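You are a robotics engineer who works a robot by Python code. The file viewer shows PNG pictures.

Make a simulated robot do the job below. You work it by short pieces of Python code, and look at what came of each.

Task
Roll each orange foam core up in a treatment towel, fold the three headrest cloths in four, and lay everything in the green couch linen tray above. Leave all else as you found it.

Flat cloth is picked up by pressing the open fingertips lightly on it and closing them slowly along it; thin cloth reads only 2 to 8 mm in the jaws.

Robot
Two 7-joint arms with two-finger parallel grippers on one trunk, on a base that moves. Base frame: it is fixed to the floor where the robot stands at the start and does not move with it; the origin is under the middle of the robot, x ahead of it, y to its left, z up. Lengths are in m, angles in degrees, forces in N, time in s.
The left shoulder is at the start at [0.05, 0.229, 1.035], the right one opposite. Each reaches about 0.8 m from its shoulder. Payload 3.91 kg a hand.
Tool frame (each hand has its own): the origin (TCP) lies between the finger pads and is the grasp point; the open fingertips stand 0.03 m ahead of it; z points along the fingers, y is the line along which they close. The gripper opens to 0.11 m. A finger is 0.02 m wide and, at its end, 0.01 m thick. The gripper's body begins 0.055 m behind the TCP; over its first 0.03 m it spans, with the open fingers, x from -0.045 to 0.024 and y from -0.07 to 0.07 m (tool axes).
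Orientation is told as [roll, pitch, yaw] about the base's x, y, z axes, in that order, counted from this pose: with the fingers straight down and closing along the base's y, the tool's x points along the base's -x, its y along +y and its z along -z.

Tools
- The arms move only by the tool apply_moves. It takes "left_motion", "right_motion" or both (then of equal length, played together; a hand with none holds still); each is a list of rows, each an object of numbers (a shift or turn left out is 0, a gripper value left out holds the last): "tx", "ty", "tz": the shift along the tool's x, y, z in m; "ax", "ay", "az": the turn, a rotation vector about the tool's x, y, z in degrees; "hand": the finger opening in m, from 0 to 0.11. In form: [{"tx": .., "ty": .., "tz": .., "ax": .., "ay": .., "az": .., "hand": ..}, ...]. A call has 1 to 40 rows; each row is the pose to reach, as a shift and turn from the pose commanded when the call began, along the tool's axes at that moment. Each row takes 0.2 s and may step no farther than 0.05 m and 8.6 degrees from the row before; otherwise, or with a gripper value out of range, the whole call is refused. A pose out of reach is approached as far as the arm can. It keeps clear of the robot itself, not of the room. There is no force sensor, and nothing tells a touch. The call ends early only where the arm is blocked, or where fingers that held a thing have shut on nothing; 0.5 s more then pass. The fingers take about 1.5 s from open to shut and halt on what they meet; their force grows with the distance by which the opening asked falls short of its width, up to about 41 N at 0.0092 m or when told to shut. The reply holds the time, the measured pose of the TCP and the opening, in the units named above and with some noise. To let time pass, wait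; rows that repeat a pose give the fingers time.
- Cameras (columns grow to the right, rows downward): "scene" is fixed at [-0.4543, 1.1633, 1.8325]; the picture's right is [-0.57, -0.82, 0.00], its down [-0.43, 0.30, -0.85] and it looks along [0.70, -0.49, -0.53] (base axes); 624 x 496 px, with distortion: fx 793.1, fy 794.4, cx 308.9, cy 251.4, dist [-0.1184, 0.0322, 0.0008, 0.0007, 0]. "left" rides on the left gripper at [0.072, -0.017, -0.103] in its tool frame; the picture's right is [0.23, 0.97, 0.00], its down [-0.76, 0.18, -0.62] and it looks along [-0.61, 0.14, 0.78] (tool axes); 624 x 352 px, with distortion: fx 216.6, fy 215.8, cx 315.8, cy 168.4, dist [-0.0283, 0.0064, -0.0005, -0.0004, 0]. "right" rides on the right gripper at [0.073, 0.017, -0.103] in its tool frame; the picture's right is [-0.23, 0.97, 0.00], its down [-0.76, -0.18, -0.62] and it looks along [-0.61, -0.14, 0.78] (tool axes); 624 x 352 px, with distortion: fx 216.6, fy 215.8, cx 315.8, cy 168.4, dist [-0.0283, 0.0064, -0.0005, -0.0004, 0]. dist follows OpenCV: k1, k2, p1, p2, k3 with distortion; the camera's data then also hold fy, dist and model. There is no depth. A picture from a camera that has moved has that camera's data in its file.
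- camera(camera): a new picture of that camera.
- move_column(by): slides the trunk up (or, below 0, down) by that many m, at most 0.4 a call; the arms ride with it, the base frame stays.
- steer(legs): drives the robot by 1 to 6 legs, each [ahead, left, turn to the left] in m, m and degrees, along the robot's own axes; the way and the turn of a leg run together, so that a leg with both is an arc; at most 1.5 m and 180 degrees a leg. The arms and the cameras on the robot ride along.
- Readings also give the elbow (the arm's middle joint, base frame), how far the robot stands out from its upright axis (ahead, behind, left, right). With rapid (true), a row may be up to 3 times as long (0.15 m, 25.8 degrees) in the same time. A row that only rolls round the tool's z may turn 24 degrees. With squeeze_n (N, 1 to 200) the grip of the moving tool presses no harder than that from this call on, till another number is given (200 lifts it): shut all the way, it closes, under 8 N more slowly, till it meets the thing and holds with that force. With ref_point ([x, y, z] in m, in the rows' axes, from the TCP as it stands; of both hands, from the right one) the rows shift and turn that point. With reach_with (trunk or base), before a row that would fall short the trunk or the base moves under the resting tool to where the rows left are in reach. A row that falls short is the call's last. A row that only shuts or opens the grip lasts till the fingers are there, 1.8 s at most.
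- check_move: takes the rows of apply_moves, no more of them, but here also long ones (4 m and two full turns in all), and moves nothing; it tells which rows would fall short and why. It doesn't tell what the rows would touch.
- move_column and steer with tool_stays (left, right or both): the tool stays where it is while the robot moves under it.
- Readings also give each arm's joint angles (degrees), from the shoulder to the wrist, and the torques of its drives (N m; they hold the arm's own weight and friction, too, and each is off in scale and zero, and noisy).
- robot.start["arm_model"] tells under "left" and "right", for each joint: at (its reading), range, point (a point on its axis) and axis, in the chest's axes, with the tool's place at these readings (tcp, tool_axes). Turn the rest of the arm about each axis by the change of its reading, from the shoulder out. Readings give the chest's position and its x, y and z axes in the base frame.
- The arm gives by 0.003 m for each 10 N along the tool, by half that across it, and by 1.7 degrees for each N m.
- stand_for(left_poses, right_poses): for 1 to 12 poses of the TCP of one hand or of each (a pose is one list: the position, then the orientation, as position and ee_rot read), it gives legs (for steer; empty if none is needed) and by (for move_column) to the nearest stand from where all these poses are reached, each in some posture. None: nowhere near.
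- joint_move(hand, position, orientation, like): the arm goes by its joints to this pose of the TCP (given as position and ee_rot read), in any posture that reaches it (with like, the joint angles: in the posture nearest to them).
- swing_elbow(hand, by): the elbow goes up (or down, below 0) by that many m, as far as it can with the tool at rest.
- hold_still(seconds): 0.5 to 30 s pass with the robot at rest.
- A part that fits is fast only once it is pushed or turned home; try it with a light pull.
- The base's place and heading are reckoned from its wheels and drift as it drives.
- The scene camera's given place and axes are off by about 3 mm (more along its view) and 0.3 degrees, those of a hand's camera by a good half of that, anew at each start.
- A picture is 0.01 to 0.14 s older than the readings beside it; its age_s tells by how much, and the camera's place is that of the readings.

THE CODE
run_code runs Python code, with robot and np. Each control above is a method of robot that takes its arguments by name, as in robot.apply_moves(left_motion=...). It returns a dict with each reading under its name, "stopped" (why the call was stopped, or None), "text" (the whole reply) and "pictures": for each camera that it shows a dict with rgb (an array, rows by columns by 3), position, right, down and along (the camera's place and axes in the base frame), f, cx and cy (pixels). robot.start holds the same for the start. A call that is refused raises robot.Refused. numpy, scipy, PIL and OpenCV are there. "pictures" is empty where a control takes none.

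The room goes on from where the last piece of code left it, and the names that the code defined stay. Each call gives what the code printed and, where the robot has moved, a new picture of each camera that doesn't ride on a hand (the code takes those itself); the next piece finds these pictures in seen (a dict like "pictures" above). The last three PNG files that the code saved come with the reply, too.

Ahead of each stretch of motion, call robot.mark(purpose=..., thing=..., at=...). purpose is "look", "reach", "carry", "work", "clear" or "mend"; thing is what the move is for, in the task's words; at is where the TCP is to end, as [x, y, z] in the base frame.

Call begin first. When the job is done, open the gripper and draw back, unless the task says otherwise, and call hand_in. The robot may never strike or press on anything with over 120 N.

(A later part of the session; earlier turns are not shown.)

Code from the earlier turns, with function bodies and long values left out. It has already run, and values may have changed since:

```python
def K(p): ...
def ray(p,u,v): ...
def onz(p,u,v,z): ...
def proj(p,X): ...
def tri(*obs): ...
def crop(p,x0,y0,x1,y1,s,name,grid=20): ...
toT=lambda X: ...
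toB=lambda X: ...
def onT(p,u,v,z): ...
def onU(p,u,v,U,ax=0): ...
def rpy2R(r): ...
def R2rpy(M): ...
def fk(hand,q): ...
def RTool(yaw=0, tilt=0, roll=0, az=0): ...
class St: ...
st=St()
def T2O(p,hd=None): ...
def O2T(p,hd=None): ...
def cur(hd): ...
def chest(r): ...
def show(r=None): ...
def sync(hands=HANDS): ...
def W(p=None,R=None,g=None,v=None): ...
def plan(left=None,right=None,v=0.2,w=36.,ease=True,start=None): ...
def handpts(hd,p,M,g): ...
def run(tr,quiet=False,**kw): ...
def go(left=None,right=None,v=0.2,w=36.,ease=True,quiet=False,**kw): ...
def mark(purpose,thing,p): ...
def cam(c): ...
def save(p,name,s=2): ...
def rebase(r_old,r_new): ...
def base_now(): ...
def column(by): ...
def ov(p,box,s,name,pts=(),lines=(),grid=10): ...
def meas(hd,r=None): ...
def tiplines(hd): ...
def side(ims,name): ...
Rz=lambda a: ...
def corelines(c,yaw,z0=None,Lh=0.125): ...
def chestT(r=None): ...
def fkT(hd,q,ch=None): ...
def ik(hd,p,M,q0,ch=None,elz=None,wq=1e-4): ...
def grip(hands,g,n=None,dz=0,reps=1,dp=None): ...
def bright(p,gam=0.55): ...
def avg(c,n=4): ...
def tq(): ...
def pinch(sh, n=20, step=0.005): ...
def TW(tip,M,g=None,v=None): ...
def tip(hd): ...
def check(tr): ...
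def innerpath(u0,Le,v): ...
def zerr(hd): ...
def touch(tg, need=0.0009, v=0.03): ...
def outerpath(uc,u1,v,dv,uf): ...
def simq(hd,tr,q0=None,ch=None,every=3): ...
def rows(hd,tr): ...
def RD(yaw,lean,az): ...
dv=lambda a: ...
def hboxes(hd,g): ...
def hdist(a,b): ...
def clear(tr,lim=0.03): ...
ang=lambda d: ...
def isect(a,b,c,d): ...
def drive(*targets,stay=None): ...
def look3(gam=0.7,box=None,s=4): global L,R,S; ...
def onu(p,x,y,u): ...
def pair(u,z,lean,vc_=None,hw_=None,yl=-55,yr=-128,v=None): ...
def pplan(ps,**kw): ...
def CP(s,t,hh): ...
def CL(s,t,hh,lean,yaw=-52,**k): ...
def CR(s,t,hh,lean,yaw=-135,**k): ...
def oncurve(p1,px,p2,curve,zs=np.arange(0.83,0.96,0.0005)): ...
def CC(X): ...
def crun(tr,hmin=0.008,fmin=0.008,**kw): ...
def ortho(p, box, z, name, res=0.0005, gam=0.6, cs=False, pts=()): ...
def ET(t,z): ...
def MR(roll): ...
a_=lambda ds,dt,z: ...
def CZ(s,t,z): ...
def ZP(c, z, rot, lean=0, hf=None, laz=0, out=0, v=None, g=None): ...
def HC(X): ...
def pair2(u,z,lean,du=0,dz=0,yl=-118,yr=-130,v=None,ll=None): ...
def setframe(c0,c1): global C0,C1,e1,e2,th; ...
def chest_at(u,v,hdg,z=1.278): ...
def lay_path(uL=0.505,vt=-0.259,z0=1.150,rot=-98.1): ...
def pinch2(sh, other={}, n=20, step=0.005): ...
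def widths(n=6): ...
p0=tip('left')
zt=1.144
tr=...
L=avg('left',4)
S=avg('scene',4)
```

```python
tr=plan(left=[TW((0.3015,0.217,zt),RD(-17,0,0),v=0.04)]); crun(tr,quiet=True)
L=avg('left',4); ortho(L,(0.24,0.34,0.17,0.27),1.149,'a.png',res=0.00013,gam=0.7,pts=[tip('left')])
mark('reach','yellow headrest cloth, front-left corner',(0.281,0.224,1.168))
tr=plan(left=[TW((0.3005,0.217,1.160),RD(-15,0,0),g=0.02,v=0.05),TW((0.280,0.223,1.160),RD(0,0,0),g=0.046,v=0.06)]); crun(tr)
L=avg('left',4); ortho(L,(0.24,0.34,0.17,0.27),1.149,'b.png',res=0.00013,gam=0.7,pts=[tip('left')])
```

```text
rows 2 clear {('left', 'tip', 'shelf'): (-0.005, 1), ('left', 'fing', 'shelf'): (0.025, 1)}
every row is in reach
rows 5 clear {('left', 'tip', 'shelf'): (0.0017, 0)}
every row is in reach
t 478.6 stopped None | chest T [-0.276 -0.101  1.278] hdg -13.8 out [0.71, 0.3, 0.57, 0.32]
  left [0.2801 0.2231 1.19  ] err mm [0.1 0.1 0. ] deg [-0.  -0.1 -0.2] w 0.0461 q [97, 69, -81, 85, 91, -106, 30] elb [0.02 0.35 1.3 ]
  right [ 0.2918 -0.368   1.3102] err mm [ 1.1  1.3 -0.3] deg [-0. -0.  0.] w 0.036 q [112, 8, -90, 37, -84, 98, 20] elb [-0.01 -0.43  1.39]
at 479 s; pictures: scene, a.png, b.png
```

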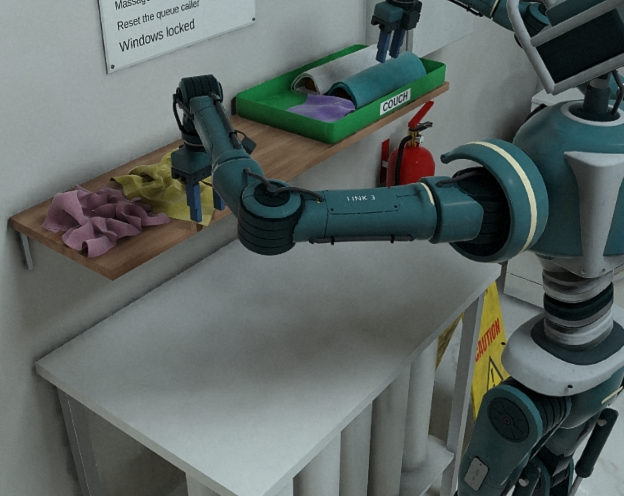

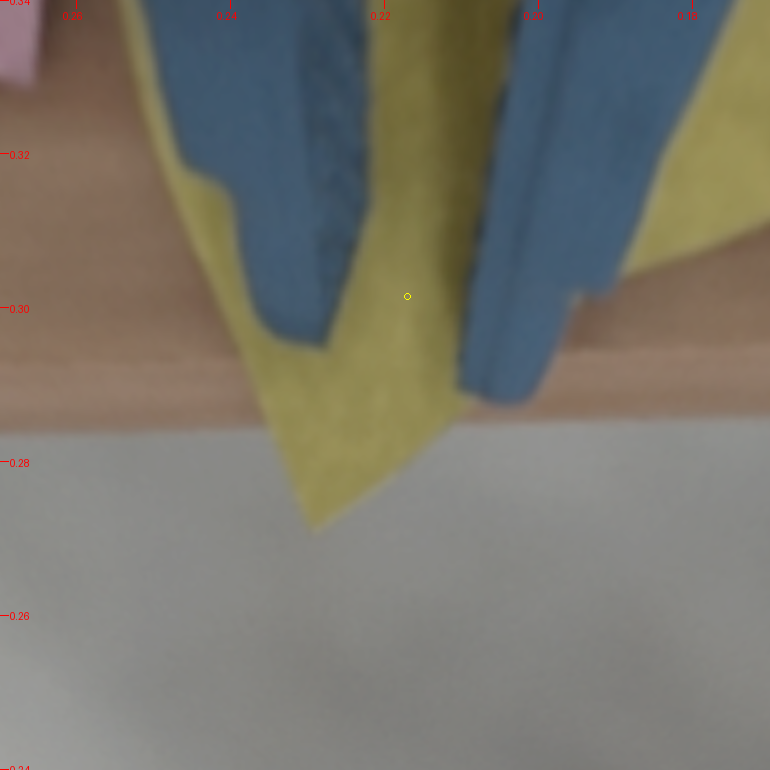

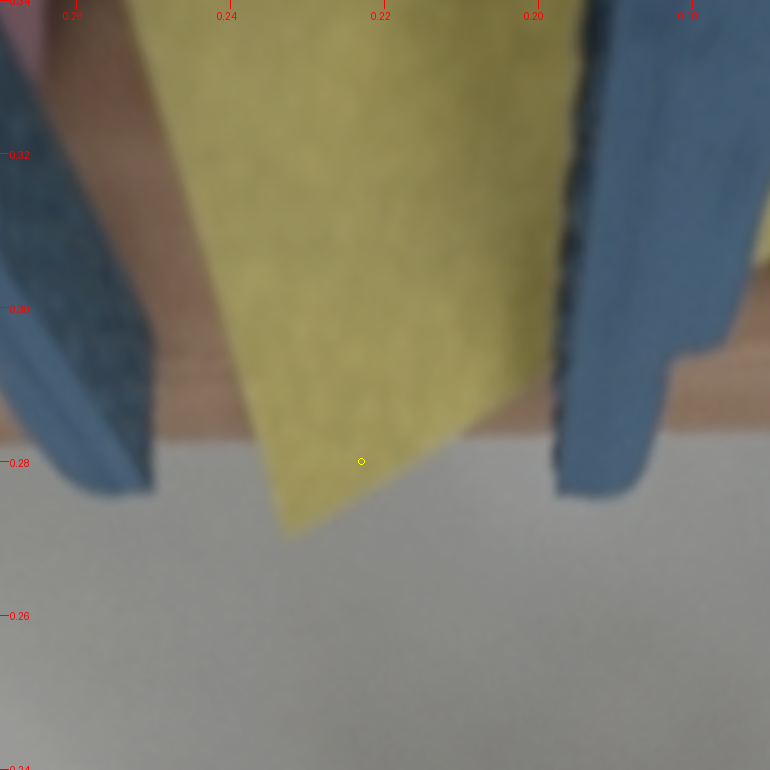

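```python
tr=plan(left=[TW((0.2805,0.2215,1.138),RD(0,0,0),g=0.046,v=0.05)]); run(tr,quiet=True); print('press',zerr('left'))
pinch2({'left':[0,0.003,0]},{'right':[0.004,0.0,-0.012]},step=0.007)
L=avg('left',4); ov(bright(L,0.7),(240,50,400,190),7,'a.png',grid=20)
```

```text
press -0.00039999999999995595
t 482.2 stopped None | chest T [-0.276 -0.101  1.278] hdg -13.8 out [0.71, 0.3, 0.57, 0.32]
  left [0.2805 0.2251 1.1679] err mm [-0.   0.6 -0.1] deg [ 0.1 -0.1 -0.2] w 0.0014 q [94, 70, -81, 86, 90, -103, 30] elb [0.02 0.35 1.29]
  right [ 0.2957 -0.3685  1.298 ] err mm [ 0.9  0.8 -0.5] deg [-0.  0.  0.] w 0.036 q [110, 8, -90, 37, -84, 97, 20] elb [-0.01 -0.43  1.39]
at 482 s; pictures: scene, a.png
```

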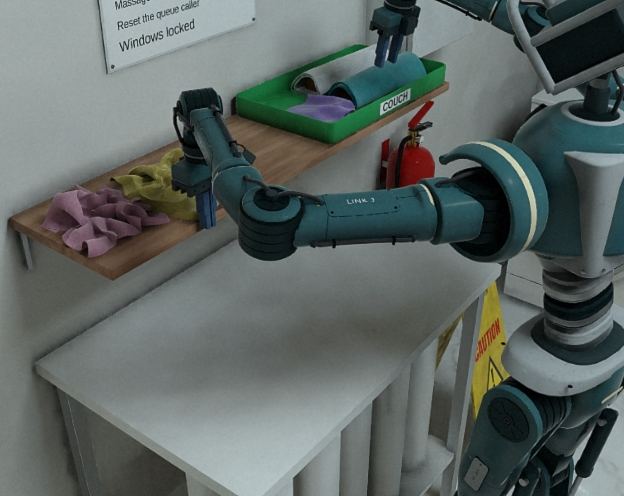

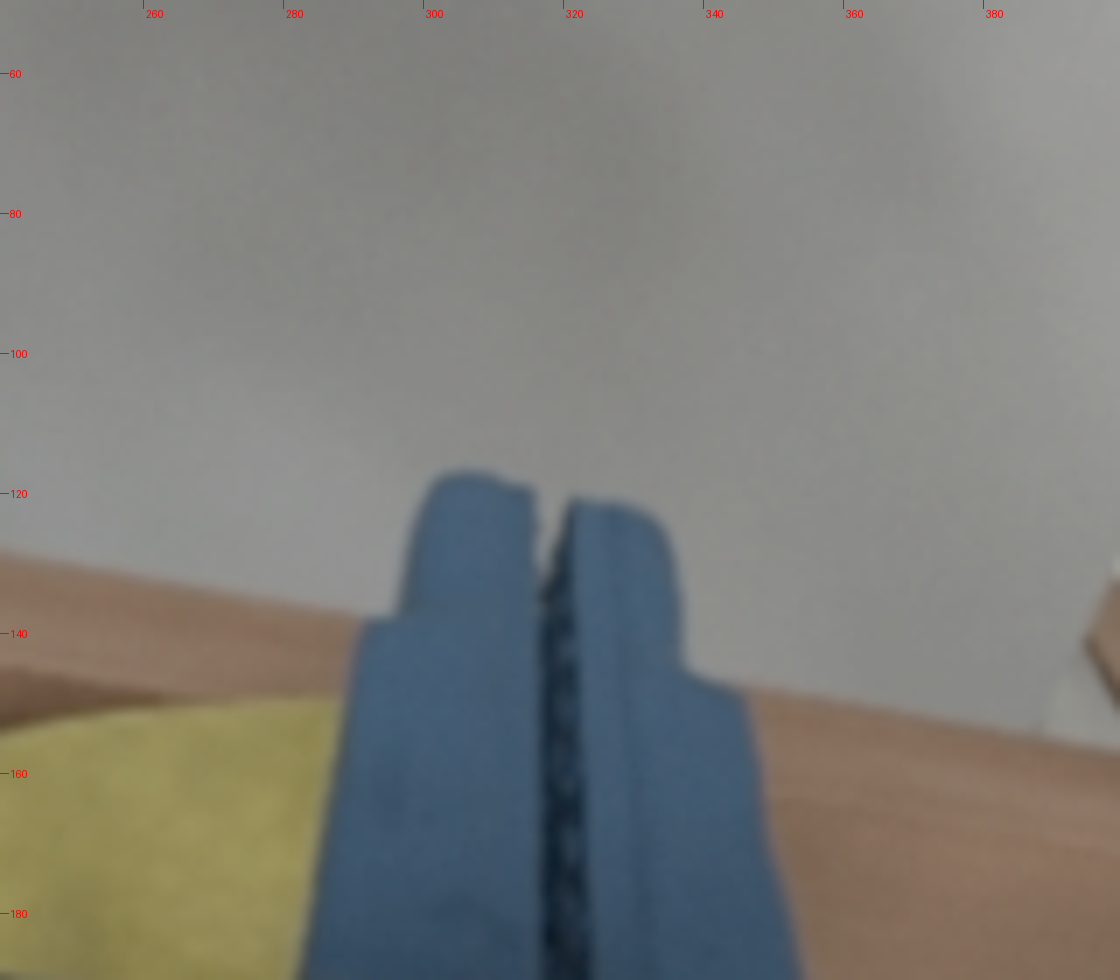

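```python
mark('carry','yellow headrest cloth, front-left corner',(0.272,0.232,1.195))
tr=plan(left=[TW((0.279,0.226,1.155),RD(-8,4,0),v=0.06),TW((0.281,0.232,1.167),RD(-22,18,0),v=0.08)]); crun(tr)
L=avg('left',3); ov(bright(L,0.7),(220,50,420,200),6,'a.png',grid=20)
print(st.r['left_grip_width'])
if st.r['left_grip_width']>0.0009:
    mark('reach','yellow headrest cloth, front-right corner',(0.34,0.075,1.177))
    c,h=base_now(); drive((c[0],c[1],26.0),stay='left')
    R=avg('right',5); S=avg('scene',4)
    ov(bright(R,0.7),(150,0,480,200),4,'b.png',grid=20)
    ortho(R,(0.26,0.48,-0.02,0.22),1.15,'c.png',res=0.00025,gam=0.7,pts=[tip('right')])
```

```text
rows 6 clear {('left', 'tip', 'shelf'): (-0.0004, 0), ('left', 'fing', 'shelf'): (0.0253, 0)}
every row is in reach
t 484.0 stopped None | chest T [-0.276 -0.101  1.278] hdg -13.8 out [0.71, 0.3, 0.59, 0.32]
  left [0.272  0.2324 1.196 ] err mm [0.2 0.4 0.5] deg [-0.   0.1 -0.3] w 0.0014 q [95, 80, -77, 101, 84, -92, 12] elb [-0.03  0.38  1.29]
  right [ 0.2955 -0.3684  1.2981] err mm [ 0.7  0.9 -0.4] deg [-0.  0.  0.] w 0.036 q [110, 8, -90, 37, -84, 97, 20] elb [-0.01 -0.43  1.39]
0.0014
legs [[0.0, 0.0, 39.808]]
t 490.1 stopped None | chest T [-0.276 -0.101  1.279] hdg 26.7 out [0.71, 0.3, 0.34, 0.32]
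  left [0.2675 0.2399 1.1957] err mm [0. 0. 0.] deg [ 0.  0. -0.] w 0.0014 q [96, 11, -82, 53, 85, -84, -6] elb [-0.08  0.3   1.32]
  right [0.329  0.0772 1.298 ] err mm [0. 0. 0.] deg [-0.  0. -0.] w 0.036 q [110, 9, -90, 38, -84, 97, 20] elb [ 0.14 -0.18  1.39]
at 490 s; pictures: scene, a.png, b.png, c.png
```

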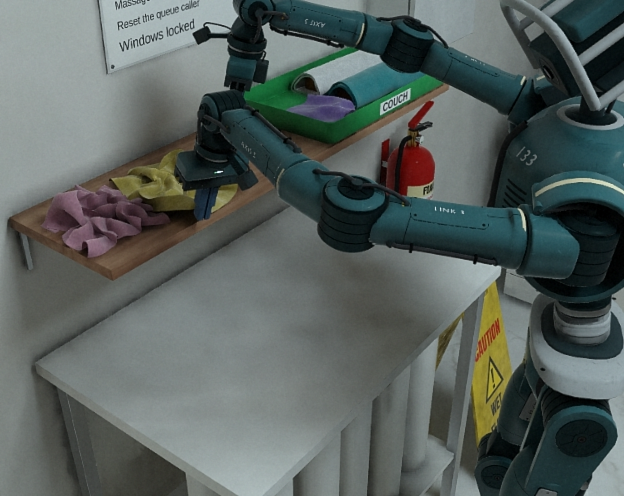

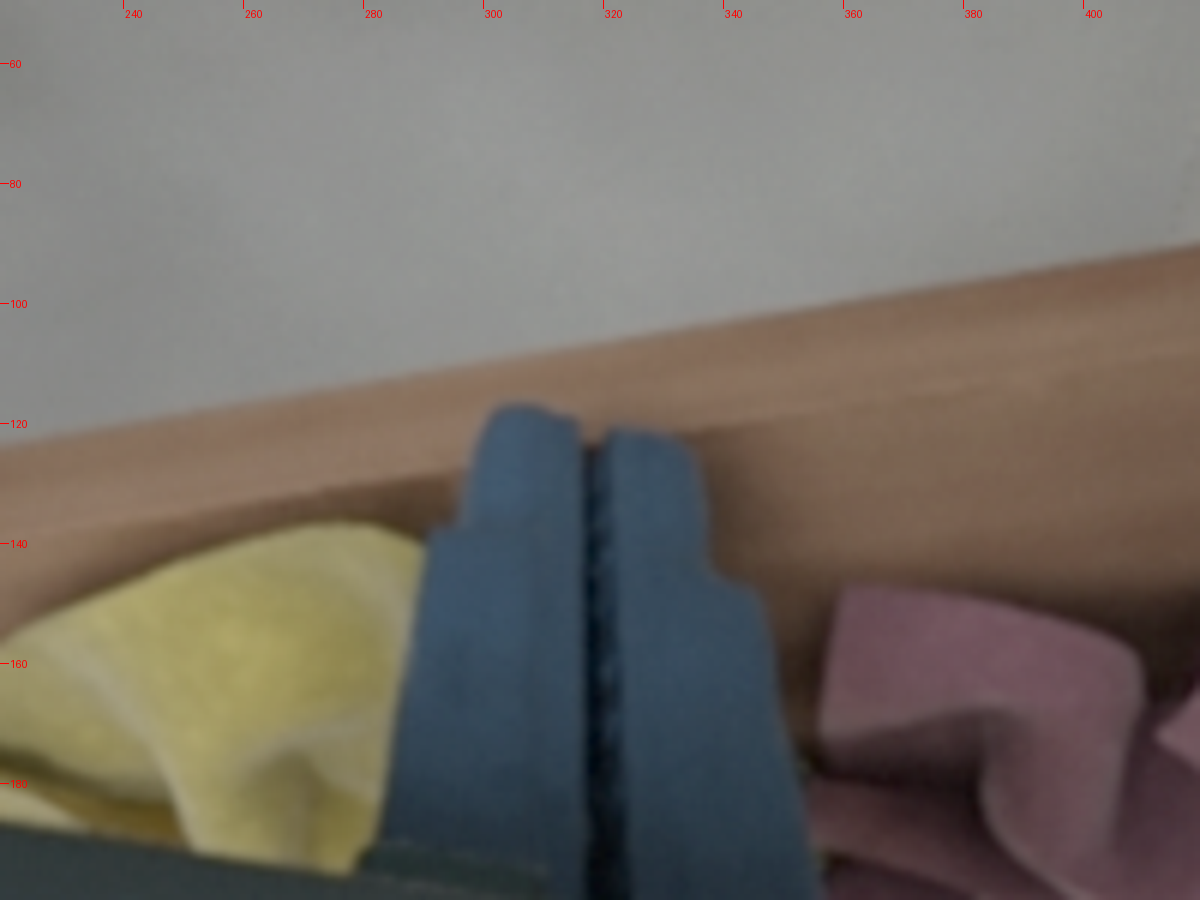

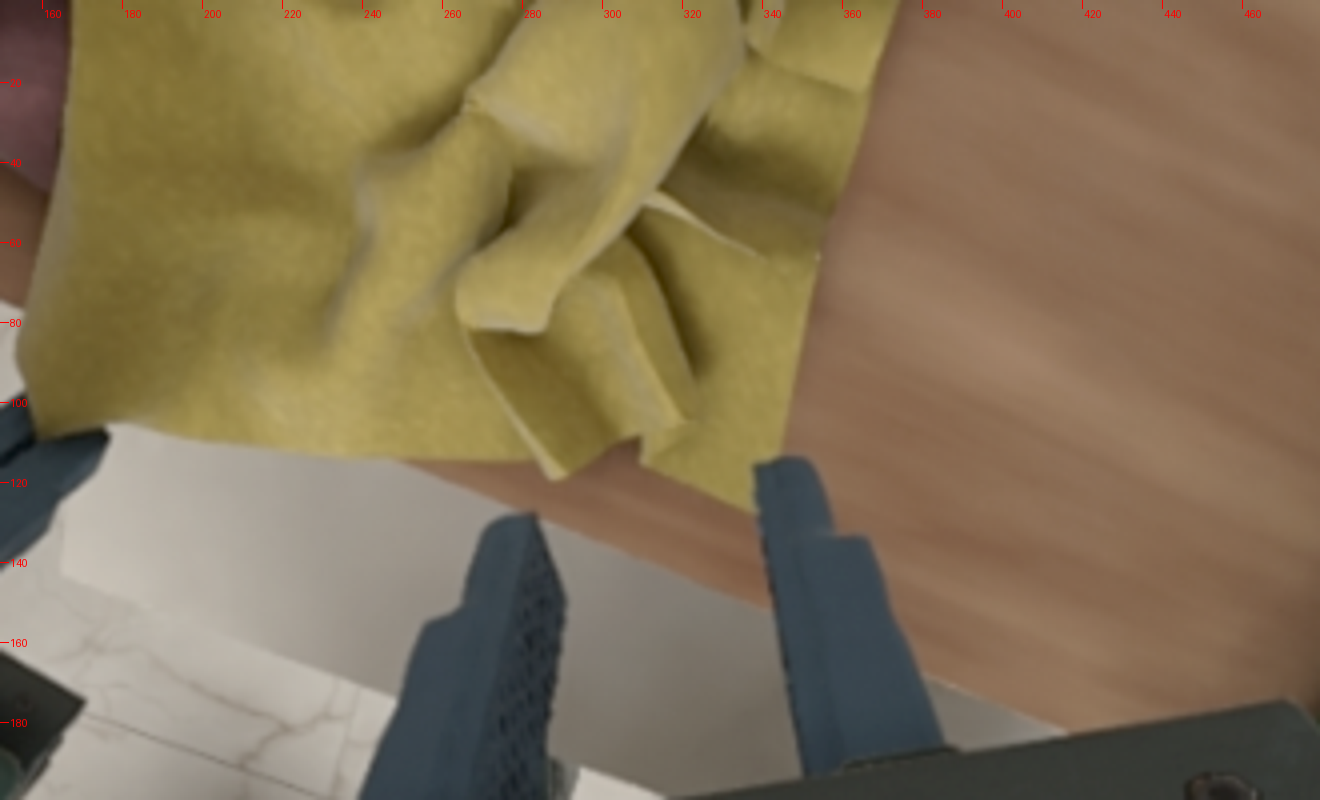

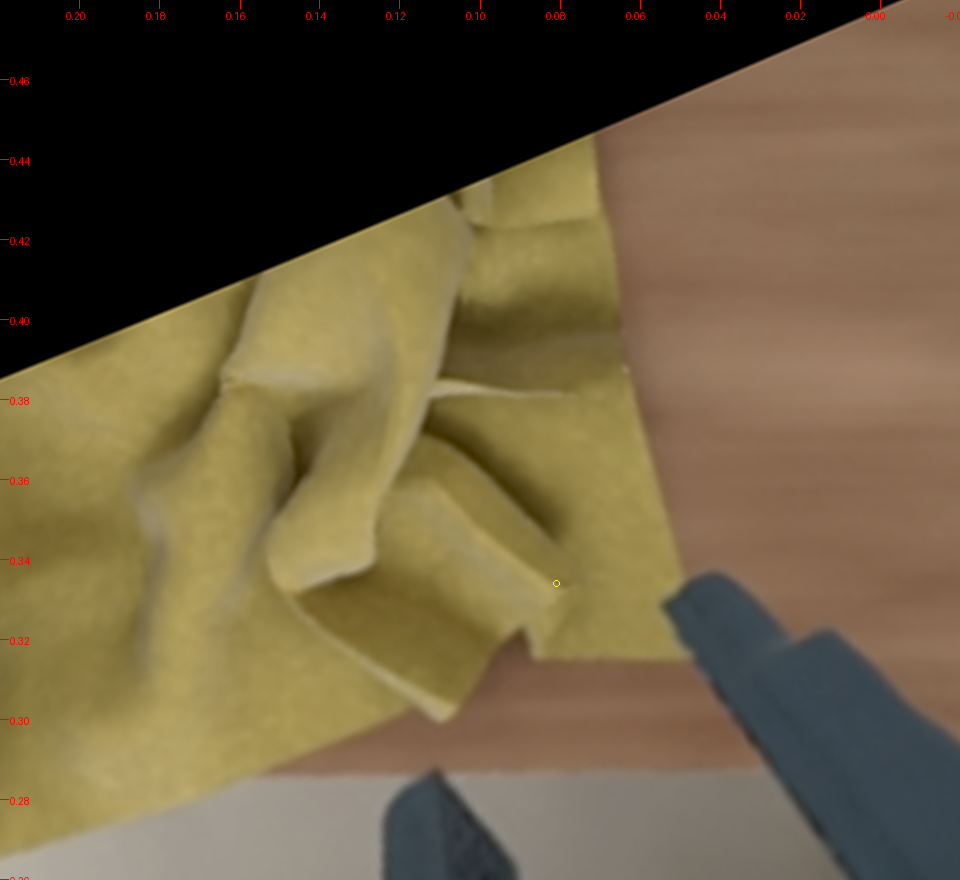

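```python
tr=plan(right=[TW((0.332,0.066,1.175),RD(-129,0,0),g=0.016)],v=0.11); crun(tr)
R=avg('right',5); S=avg('scene',4)
ortho(R,(0.27,0.39,0.01,0.13),1.149,'a.png',res=0.00014,gam=0.7,pts=[tip('right')])
ov(S,(140,130,290,250),7,'b.png',grid=10)
```

```text
rows 6 clear {('right', 'tip', 'shelf'): (0.026, 5), 'hands': (0.0402, 5)}
every row is in reach
t 491.8 stopped None | chest T [-0.276 -0.101  1.279] hdg 26.7 out [0.73, 0.3, 0.34, 0.3]
  left [0.2676 0.2394 1.1957] err mm [ 0.1 -0.4  0. ] deg [ 0.1 -0.   0. ] w 0.0014 q [96, 11, -82, 53, 85, -84, -6] elb [-0.08  0.3   1.32]
  right [0.3317 0.0649 1.2051] err mm [-0.3 -1.1  0.1] deg [ 0.1 -0.1 -0. ] w 0.0158 q [102, 5, -92, 30, -84, 100, 0] elb [ 0.15 -0.16  1.34]
at 492 s; pictures: scene, a.png, b.png
```

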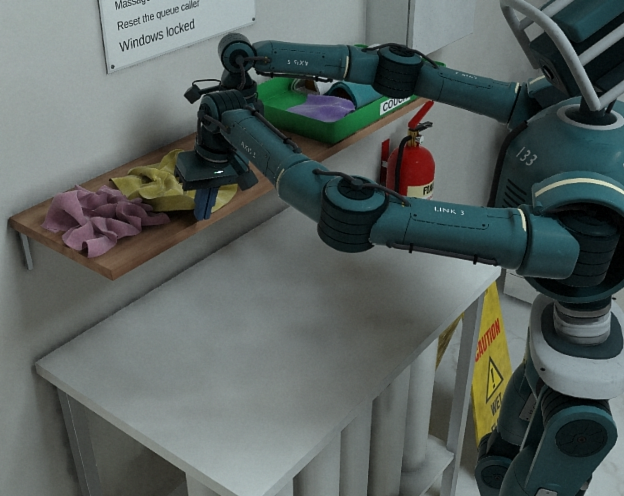

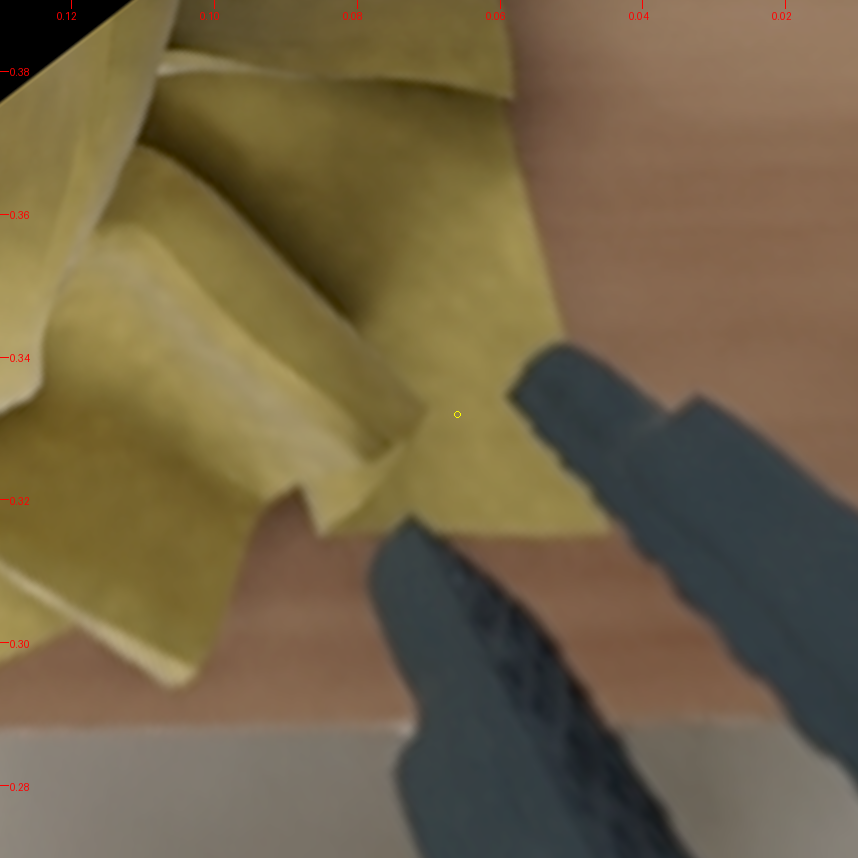

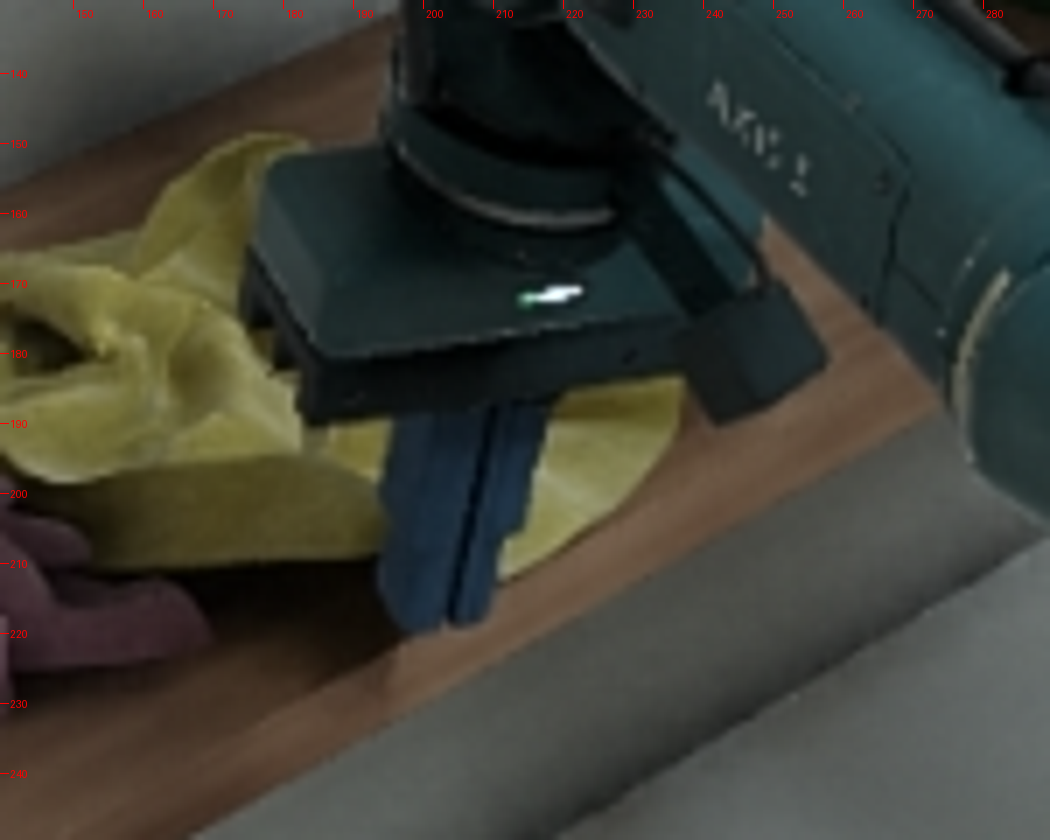

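```python
mark('work','yellow headrest cloth, front-right corner',(0.293,0.046,1.176))
zt=1.1438
tr=plan(right=[TW((0.335,0.0595,1.157),RD(-129,0,0),g=0.013,v=0.06),TW((0.335,0.0595,zt),RD(-129,0,0),v=0.03)])
crun(tr,quiet=True); print('press',zerr('right'))
if zerr('right')<0.0015:
    zt-=0.002-zerr('right')+0.0005; go(right=[TW((0.335,0.0595,zt),RD(-129,0,0),v=0.03)],quiet=True); print('press',zerr('right'))
tr=plan(right=[TW((0.316,0.049,zt),RD(-146,0,0)),TW((0.2925,0.044,zt),RD(-166,0,0))],v=0.05,w=36)
crun(tr); print('press',zerr('right'))
R=avg('right',4); ortho(R,(0.24,0.36,-0.01,0.11),1.149,'a.png',res=0.00014,gam=0.7,pts=[tip('right')])
```

```text
rows 5 clear {('right', 'tip', 'shelf'): (-0.0052, 4), ('right', 'fing', 'shelf'): (0.0248, 4), 'hands': (0.0426, 0)}
every row is in reach
press 0.0015000000000000568
rows 7 clear {('right', 'tip', 'shelf'): (-0.0052, 6), ('right', 'fing', 'shelf'): (0.0248, 6), 'hands': (0.0468, 0)}
every row is in reach
t 495.0 stopped None | chest T [-0.276 -0.101  1.279] hdg 26.7 out [0.68, 0.3, 0.34, 0.38]
  left [0.2673 0.2395 1.1958] err mm [-0.2 -0.4  0.1] deg [ 0.1 -0.   0. ] w 0.0014 q [96, 11, -82, 53, 85, -84, -6] elb [-0.08  0.3   1.32]
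  right [0.2926 0.0439 1.1756] err mm [ 0.1 -0.1  1.8] deg [ 0.  -0.1 -0.2] w 0.013 q [100, 19, -92, 59, -82, 96, 53] elb [ 0.17 -0.22  1.33]
press 0.0018000000000000238
at 495 s; pictures: scene, a.png
```

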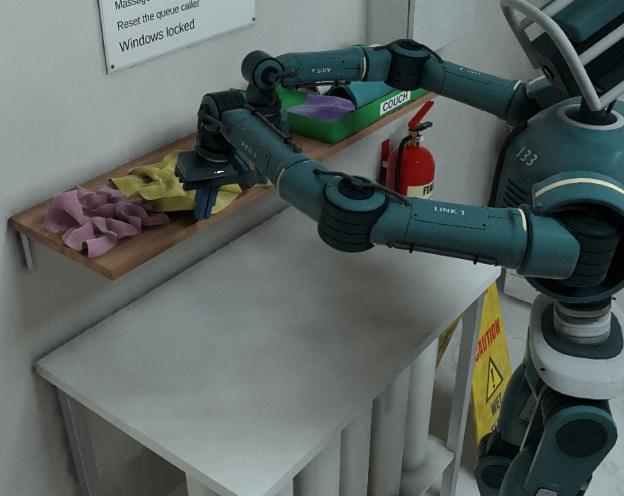

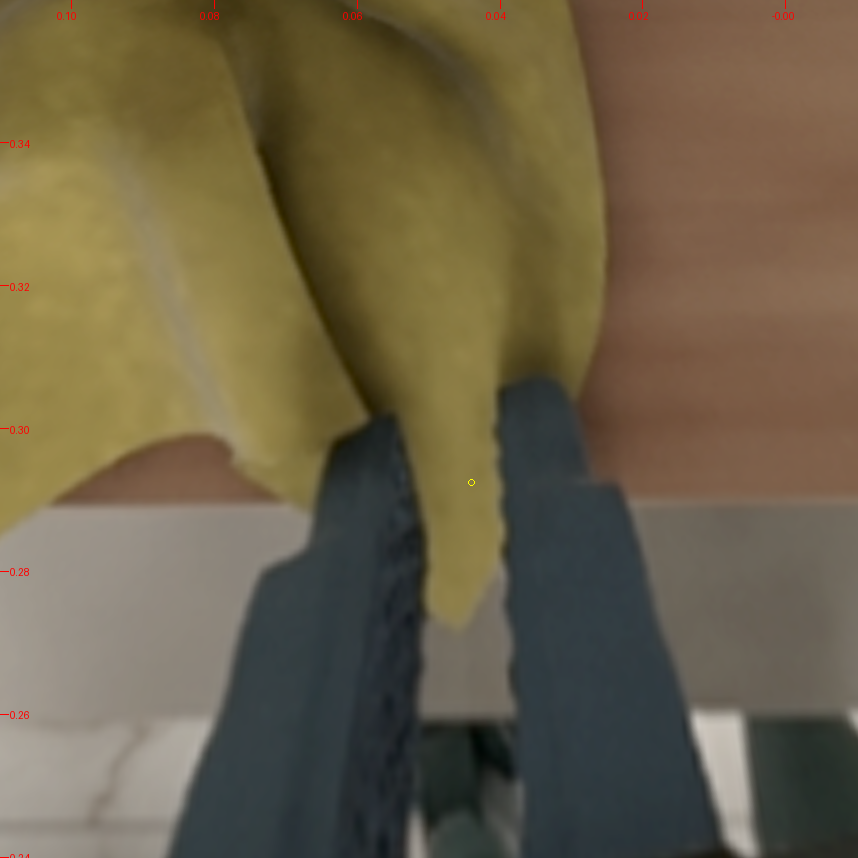

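```python
mark('reach','yellow headrest cloth, front-right corner',(0.277,0.047,1.168))
tr=plan(right=[TW((0.292,0.043,1.162),RD(-168,0,0),g=0.014,v=0.05),TW((0.277,0.045,1.164),RD(-180,0,0),g=0.044,v=0.06)]); crun(tr)
R=avg('right',5); ortho(R,(0.24,0.36,-0.01,0.11),1.149,'a.png',res=0.00014,gam=0.7,pts=[tip('right')])
L=avg('left',4); ov(bright(L,0.7),(0,60,330,240),4,'b.png',grid=20)
S=avg('scene',5); ov(S,(200,130,310,220),9,'c.png',grid=10)
```

```text
rows 5 clear {('right', 'tip', 'shelf'): (0.0016, 0), 'hands': (0.0433, 4)}
every row is in reach
t 496.4 stopped None | chest T [-0.276 -0.101  1.279] hdg 26.7 out [0.68, 0.3, 0.34, 0.38]
  left [0.2676 0.2395 1.1957] err mm [ 0.1 -0.3  0. ] deg [ 0.1 -0.   0. ] w 0.0014 q [96, 11, -82, 53, 85, -84, -6] elb [-0.08  0.3   1.32]
  right [0.2769 0.0443 1.1941] err mm [-0.1 -0.7  0.1] deg [ 0.  -0.2  0. ] w 0.0436 q [102, 20, -92, 63, -81, 97, 70] elb [ 0.17 -0.23  1.34]
at 496 s; pictures: scene, a.png, b.png, c.png
```

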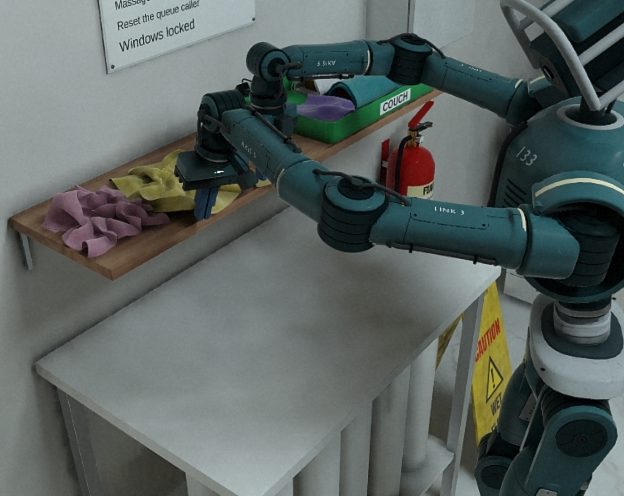

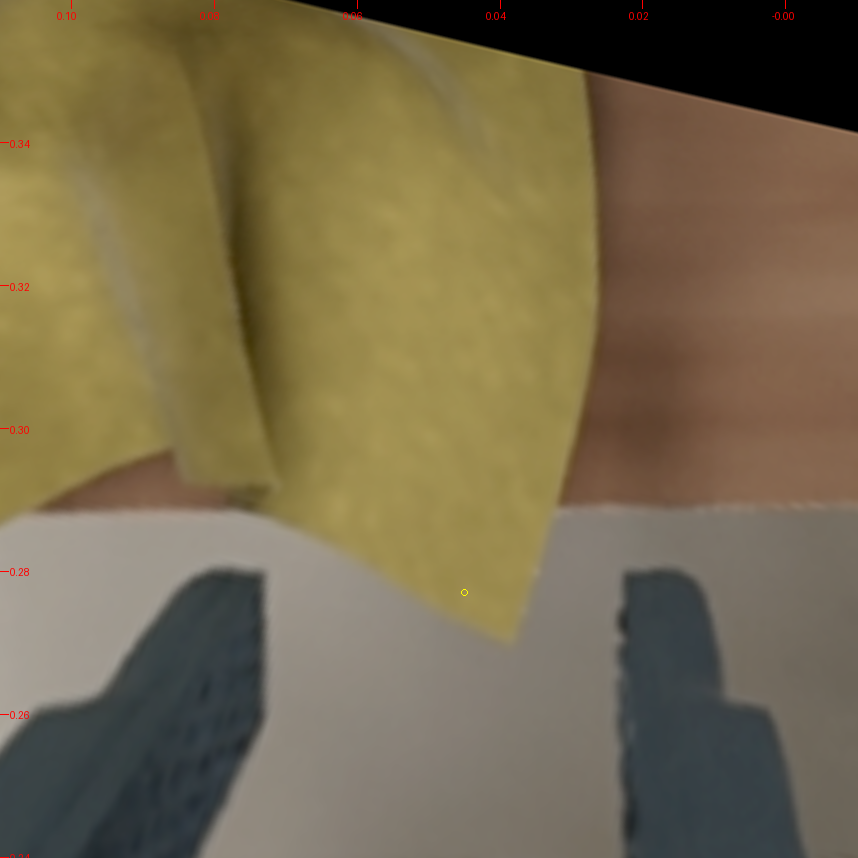

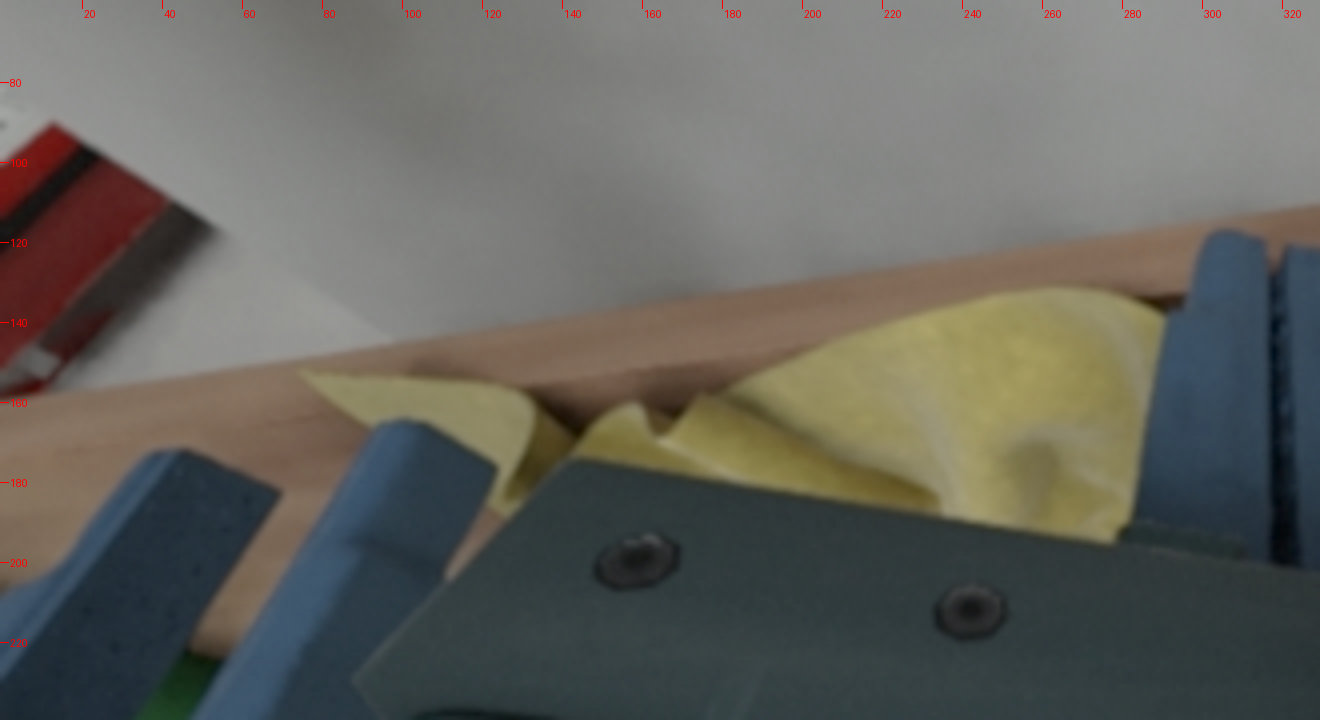

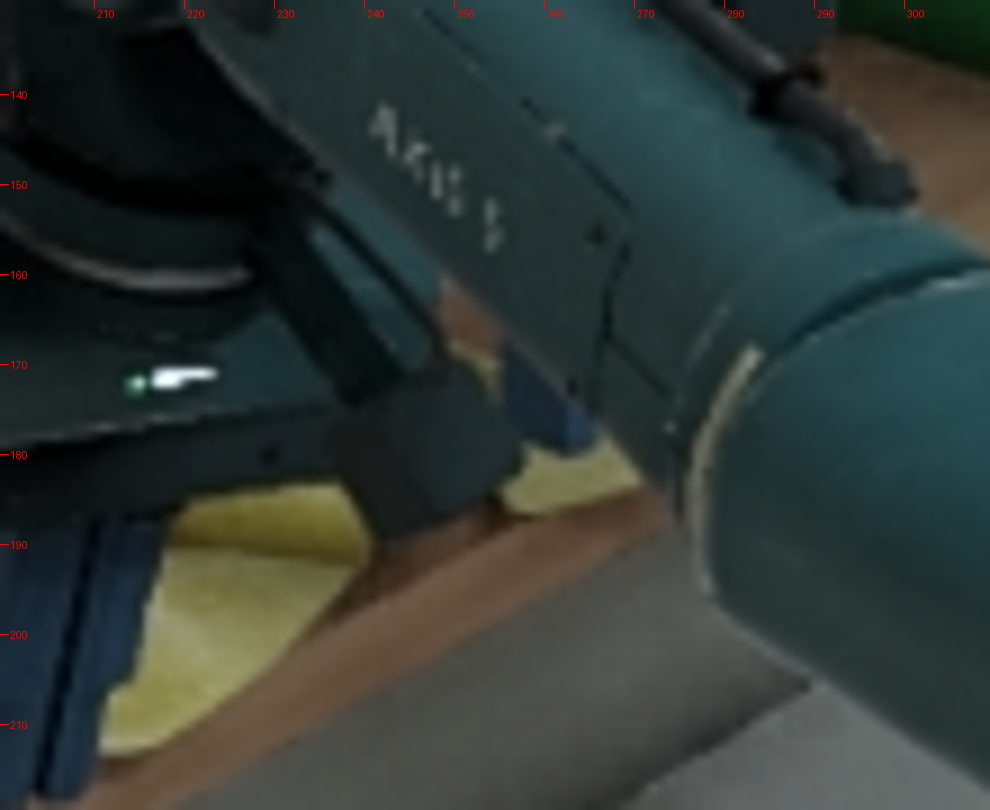

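```python
tr=plan(right=[TW((0.2765,0.0495,1.138),RD(-180,0,0),g=0.046,v=0.05)]); run(tr,quiet=True); print('press',zerr('right'))
pinch2({'right':[0,-0.0086,0]},step=0.007)
R=avg('right',4); ov(bright(R,0.7),(240,50,400,190),7,'a.png',grid=20)
L=avg('left',4); ov(bright(L,0.7),(0,60,330,240),4,'b.png',grid=20)
```

```text
press 0.006800000000000139
t 499.6 stopped None | chest T [-0.277 -0.101  1.279] hdg 26.7 out [0.68, 0.3, 0.34, 0.39]
  left [0.2667 0.2396 1.1962] err mm [-0.8 -0.3  0.5] deg [ 0.1 -0.1  0. ] w 0.0014 q [96, 11, -82, 53, 85, -84, -6] elb [-0.08  0.3   1.32]
  right [0.2737 0.0416 1.169 ] err mm [-2.8  0.7  1. ] deg [-0.1  0.2 -0.1] w 0.0022 q [100, 21, -92, 65, -82, 95, 71] elb [ 0.17 -0.24  1.33]
at 500 s; pictures: scene, a.png, b.png
```

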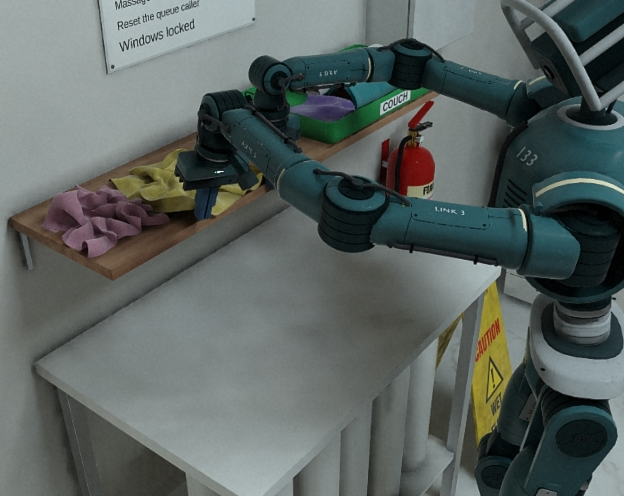

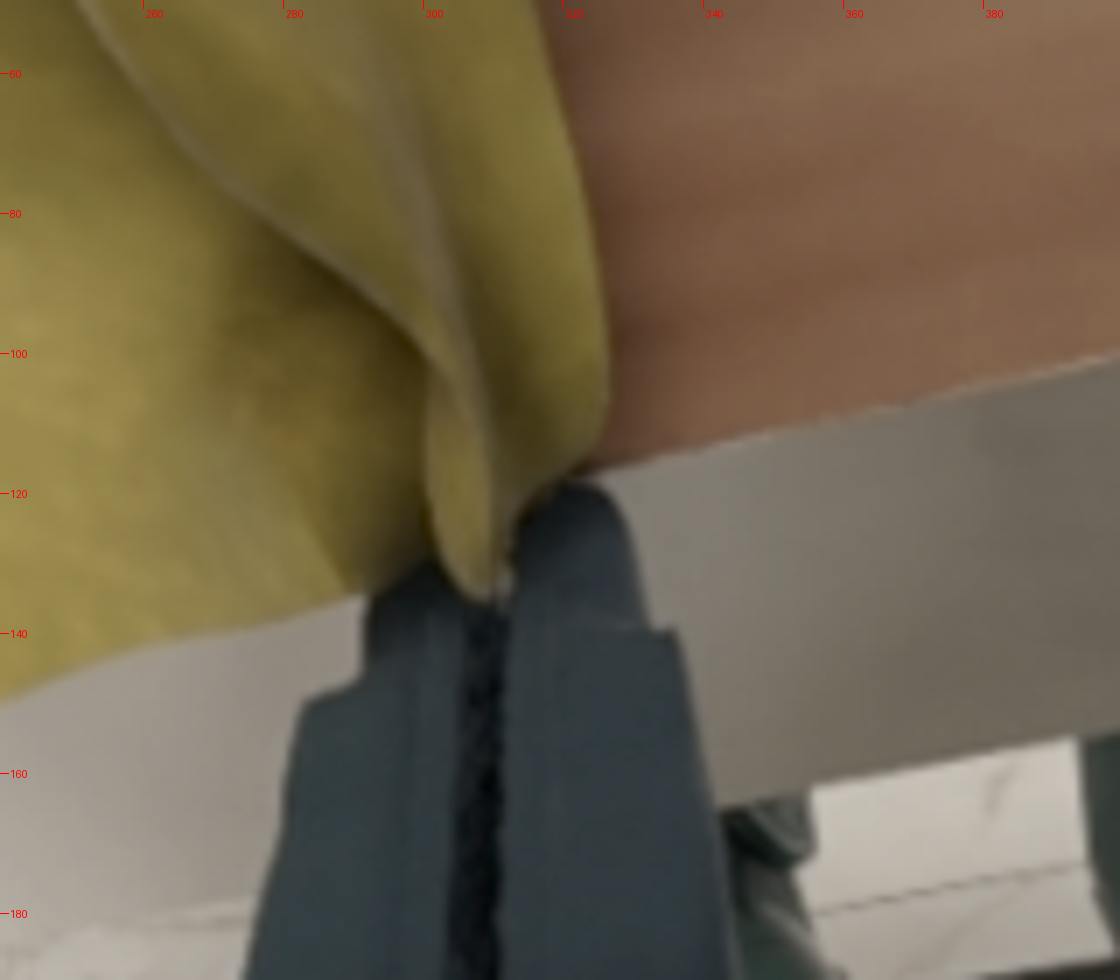

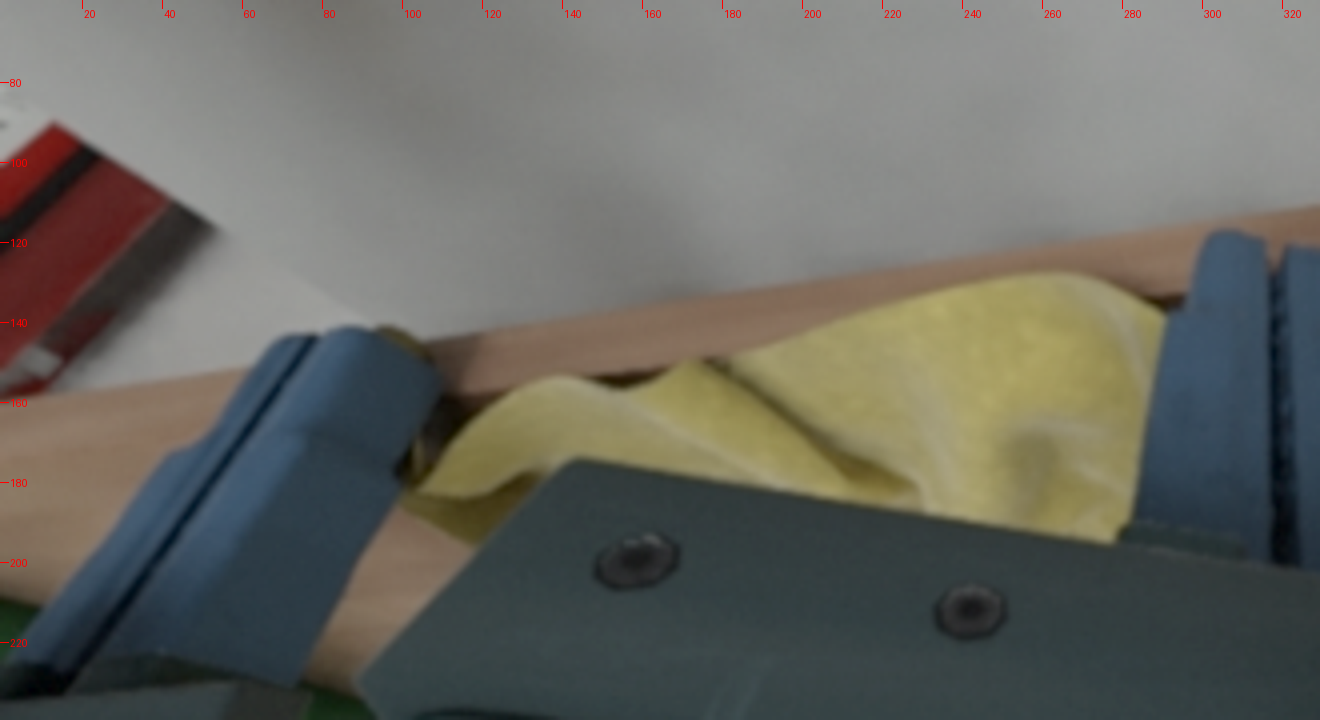

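```python
mark('carry','yellow headrest cloth',(0.2,0.0,1.22))
tr=pplan([(TW((0.27,0.24,1.175),RD(-28,15,0)),TW((0.266,0.036,1.16),RD(-172,2,0))),
          (TW((0.215,0.235,1.20),RD(-48,10,0)),TW((0.225,0.005,1.20),RD(-138,8,0)))],v=0.08,w=30)
crun(tr)
R=avg('right',4); ov(bright(R,0.7),(130,0,430,200),4,'a.png',grid=20)
L=avg('left',4); ov(bright(L,0.7),(60,40,400,240),4,'b.png',grid=20)
S=avg('scene',5); ov(S,(130,100,350,250),5,'c.png',grid=20)
```

```text
rows 9 clear {('left', 'tip', 'shelf'): (0.024, 0), ('right', 'tip', 'shelf'): (0.0061, 0), ('right', 'fing', 'shelf'): (0.0267, 0), 'hands': (0.0485, 0)}
every row is in reach
t 501.8 stopped None | chest T [-0.276 -0.101  1.279] hdg 26.7 out [0.64, 0.3, 0.37, 0.43]
  left [0.2101 0.2354 1.2292] err mm [ 0.3  0.4 -0.3] deg [ 0.2  0.  -0. ] w 0.0018 q [100, 16, -80, 63, 89, -96, -28] elb [-0.1   0.32  1.33]
  right [0.2204 0.0047 1.23  ] err mm [-0.4 -0.3  0.3] deg [-0.2  0.3 -0.1] w 0.0022 q [107, 30, -89, 88, -84, 100, 43] elb [ 0.17 -0.29  1.36]
at 502 s; pictures: scene, a.png, b.png, c.png
```

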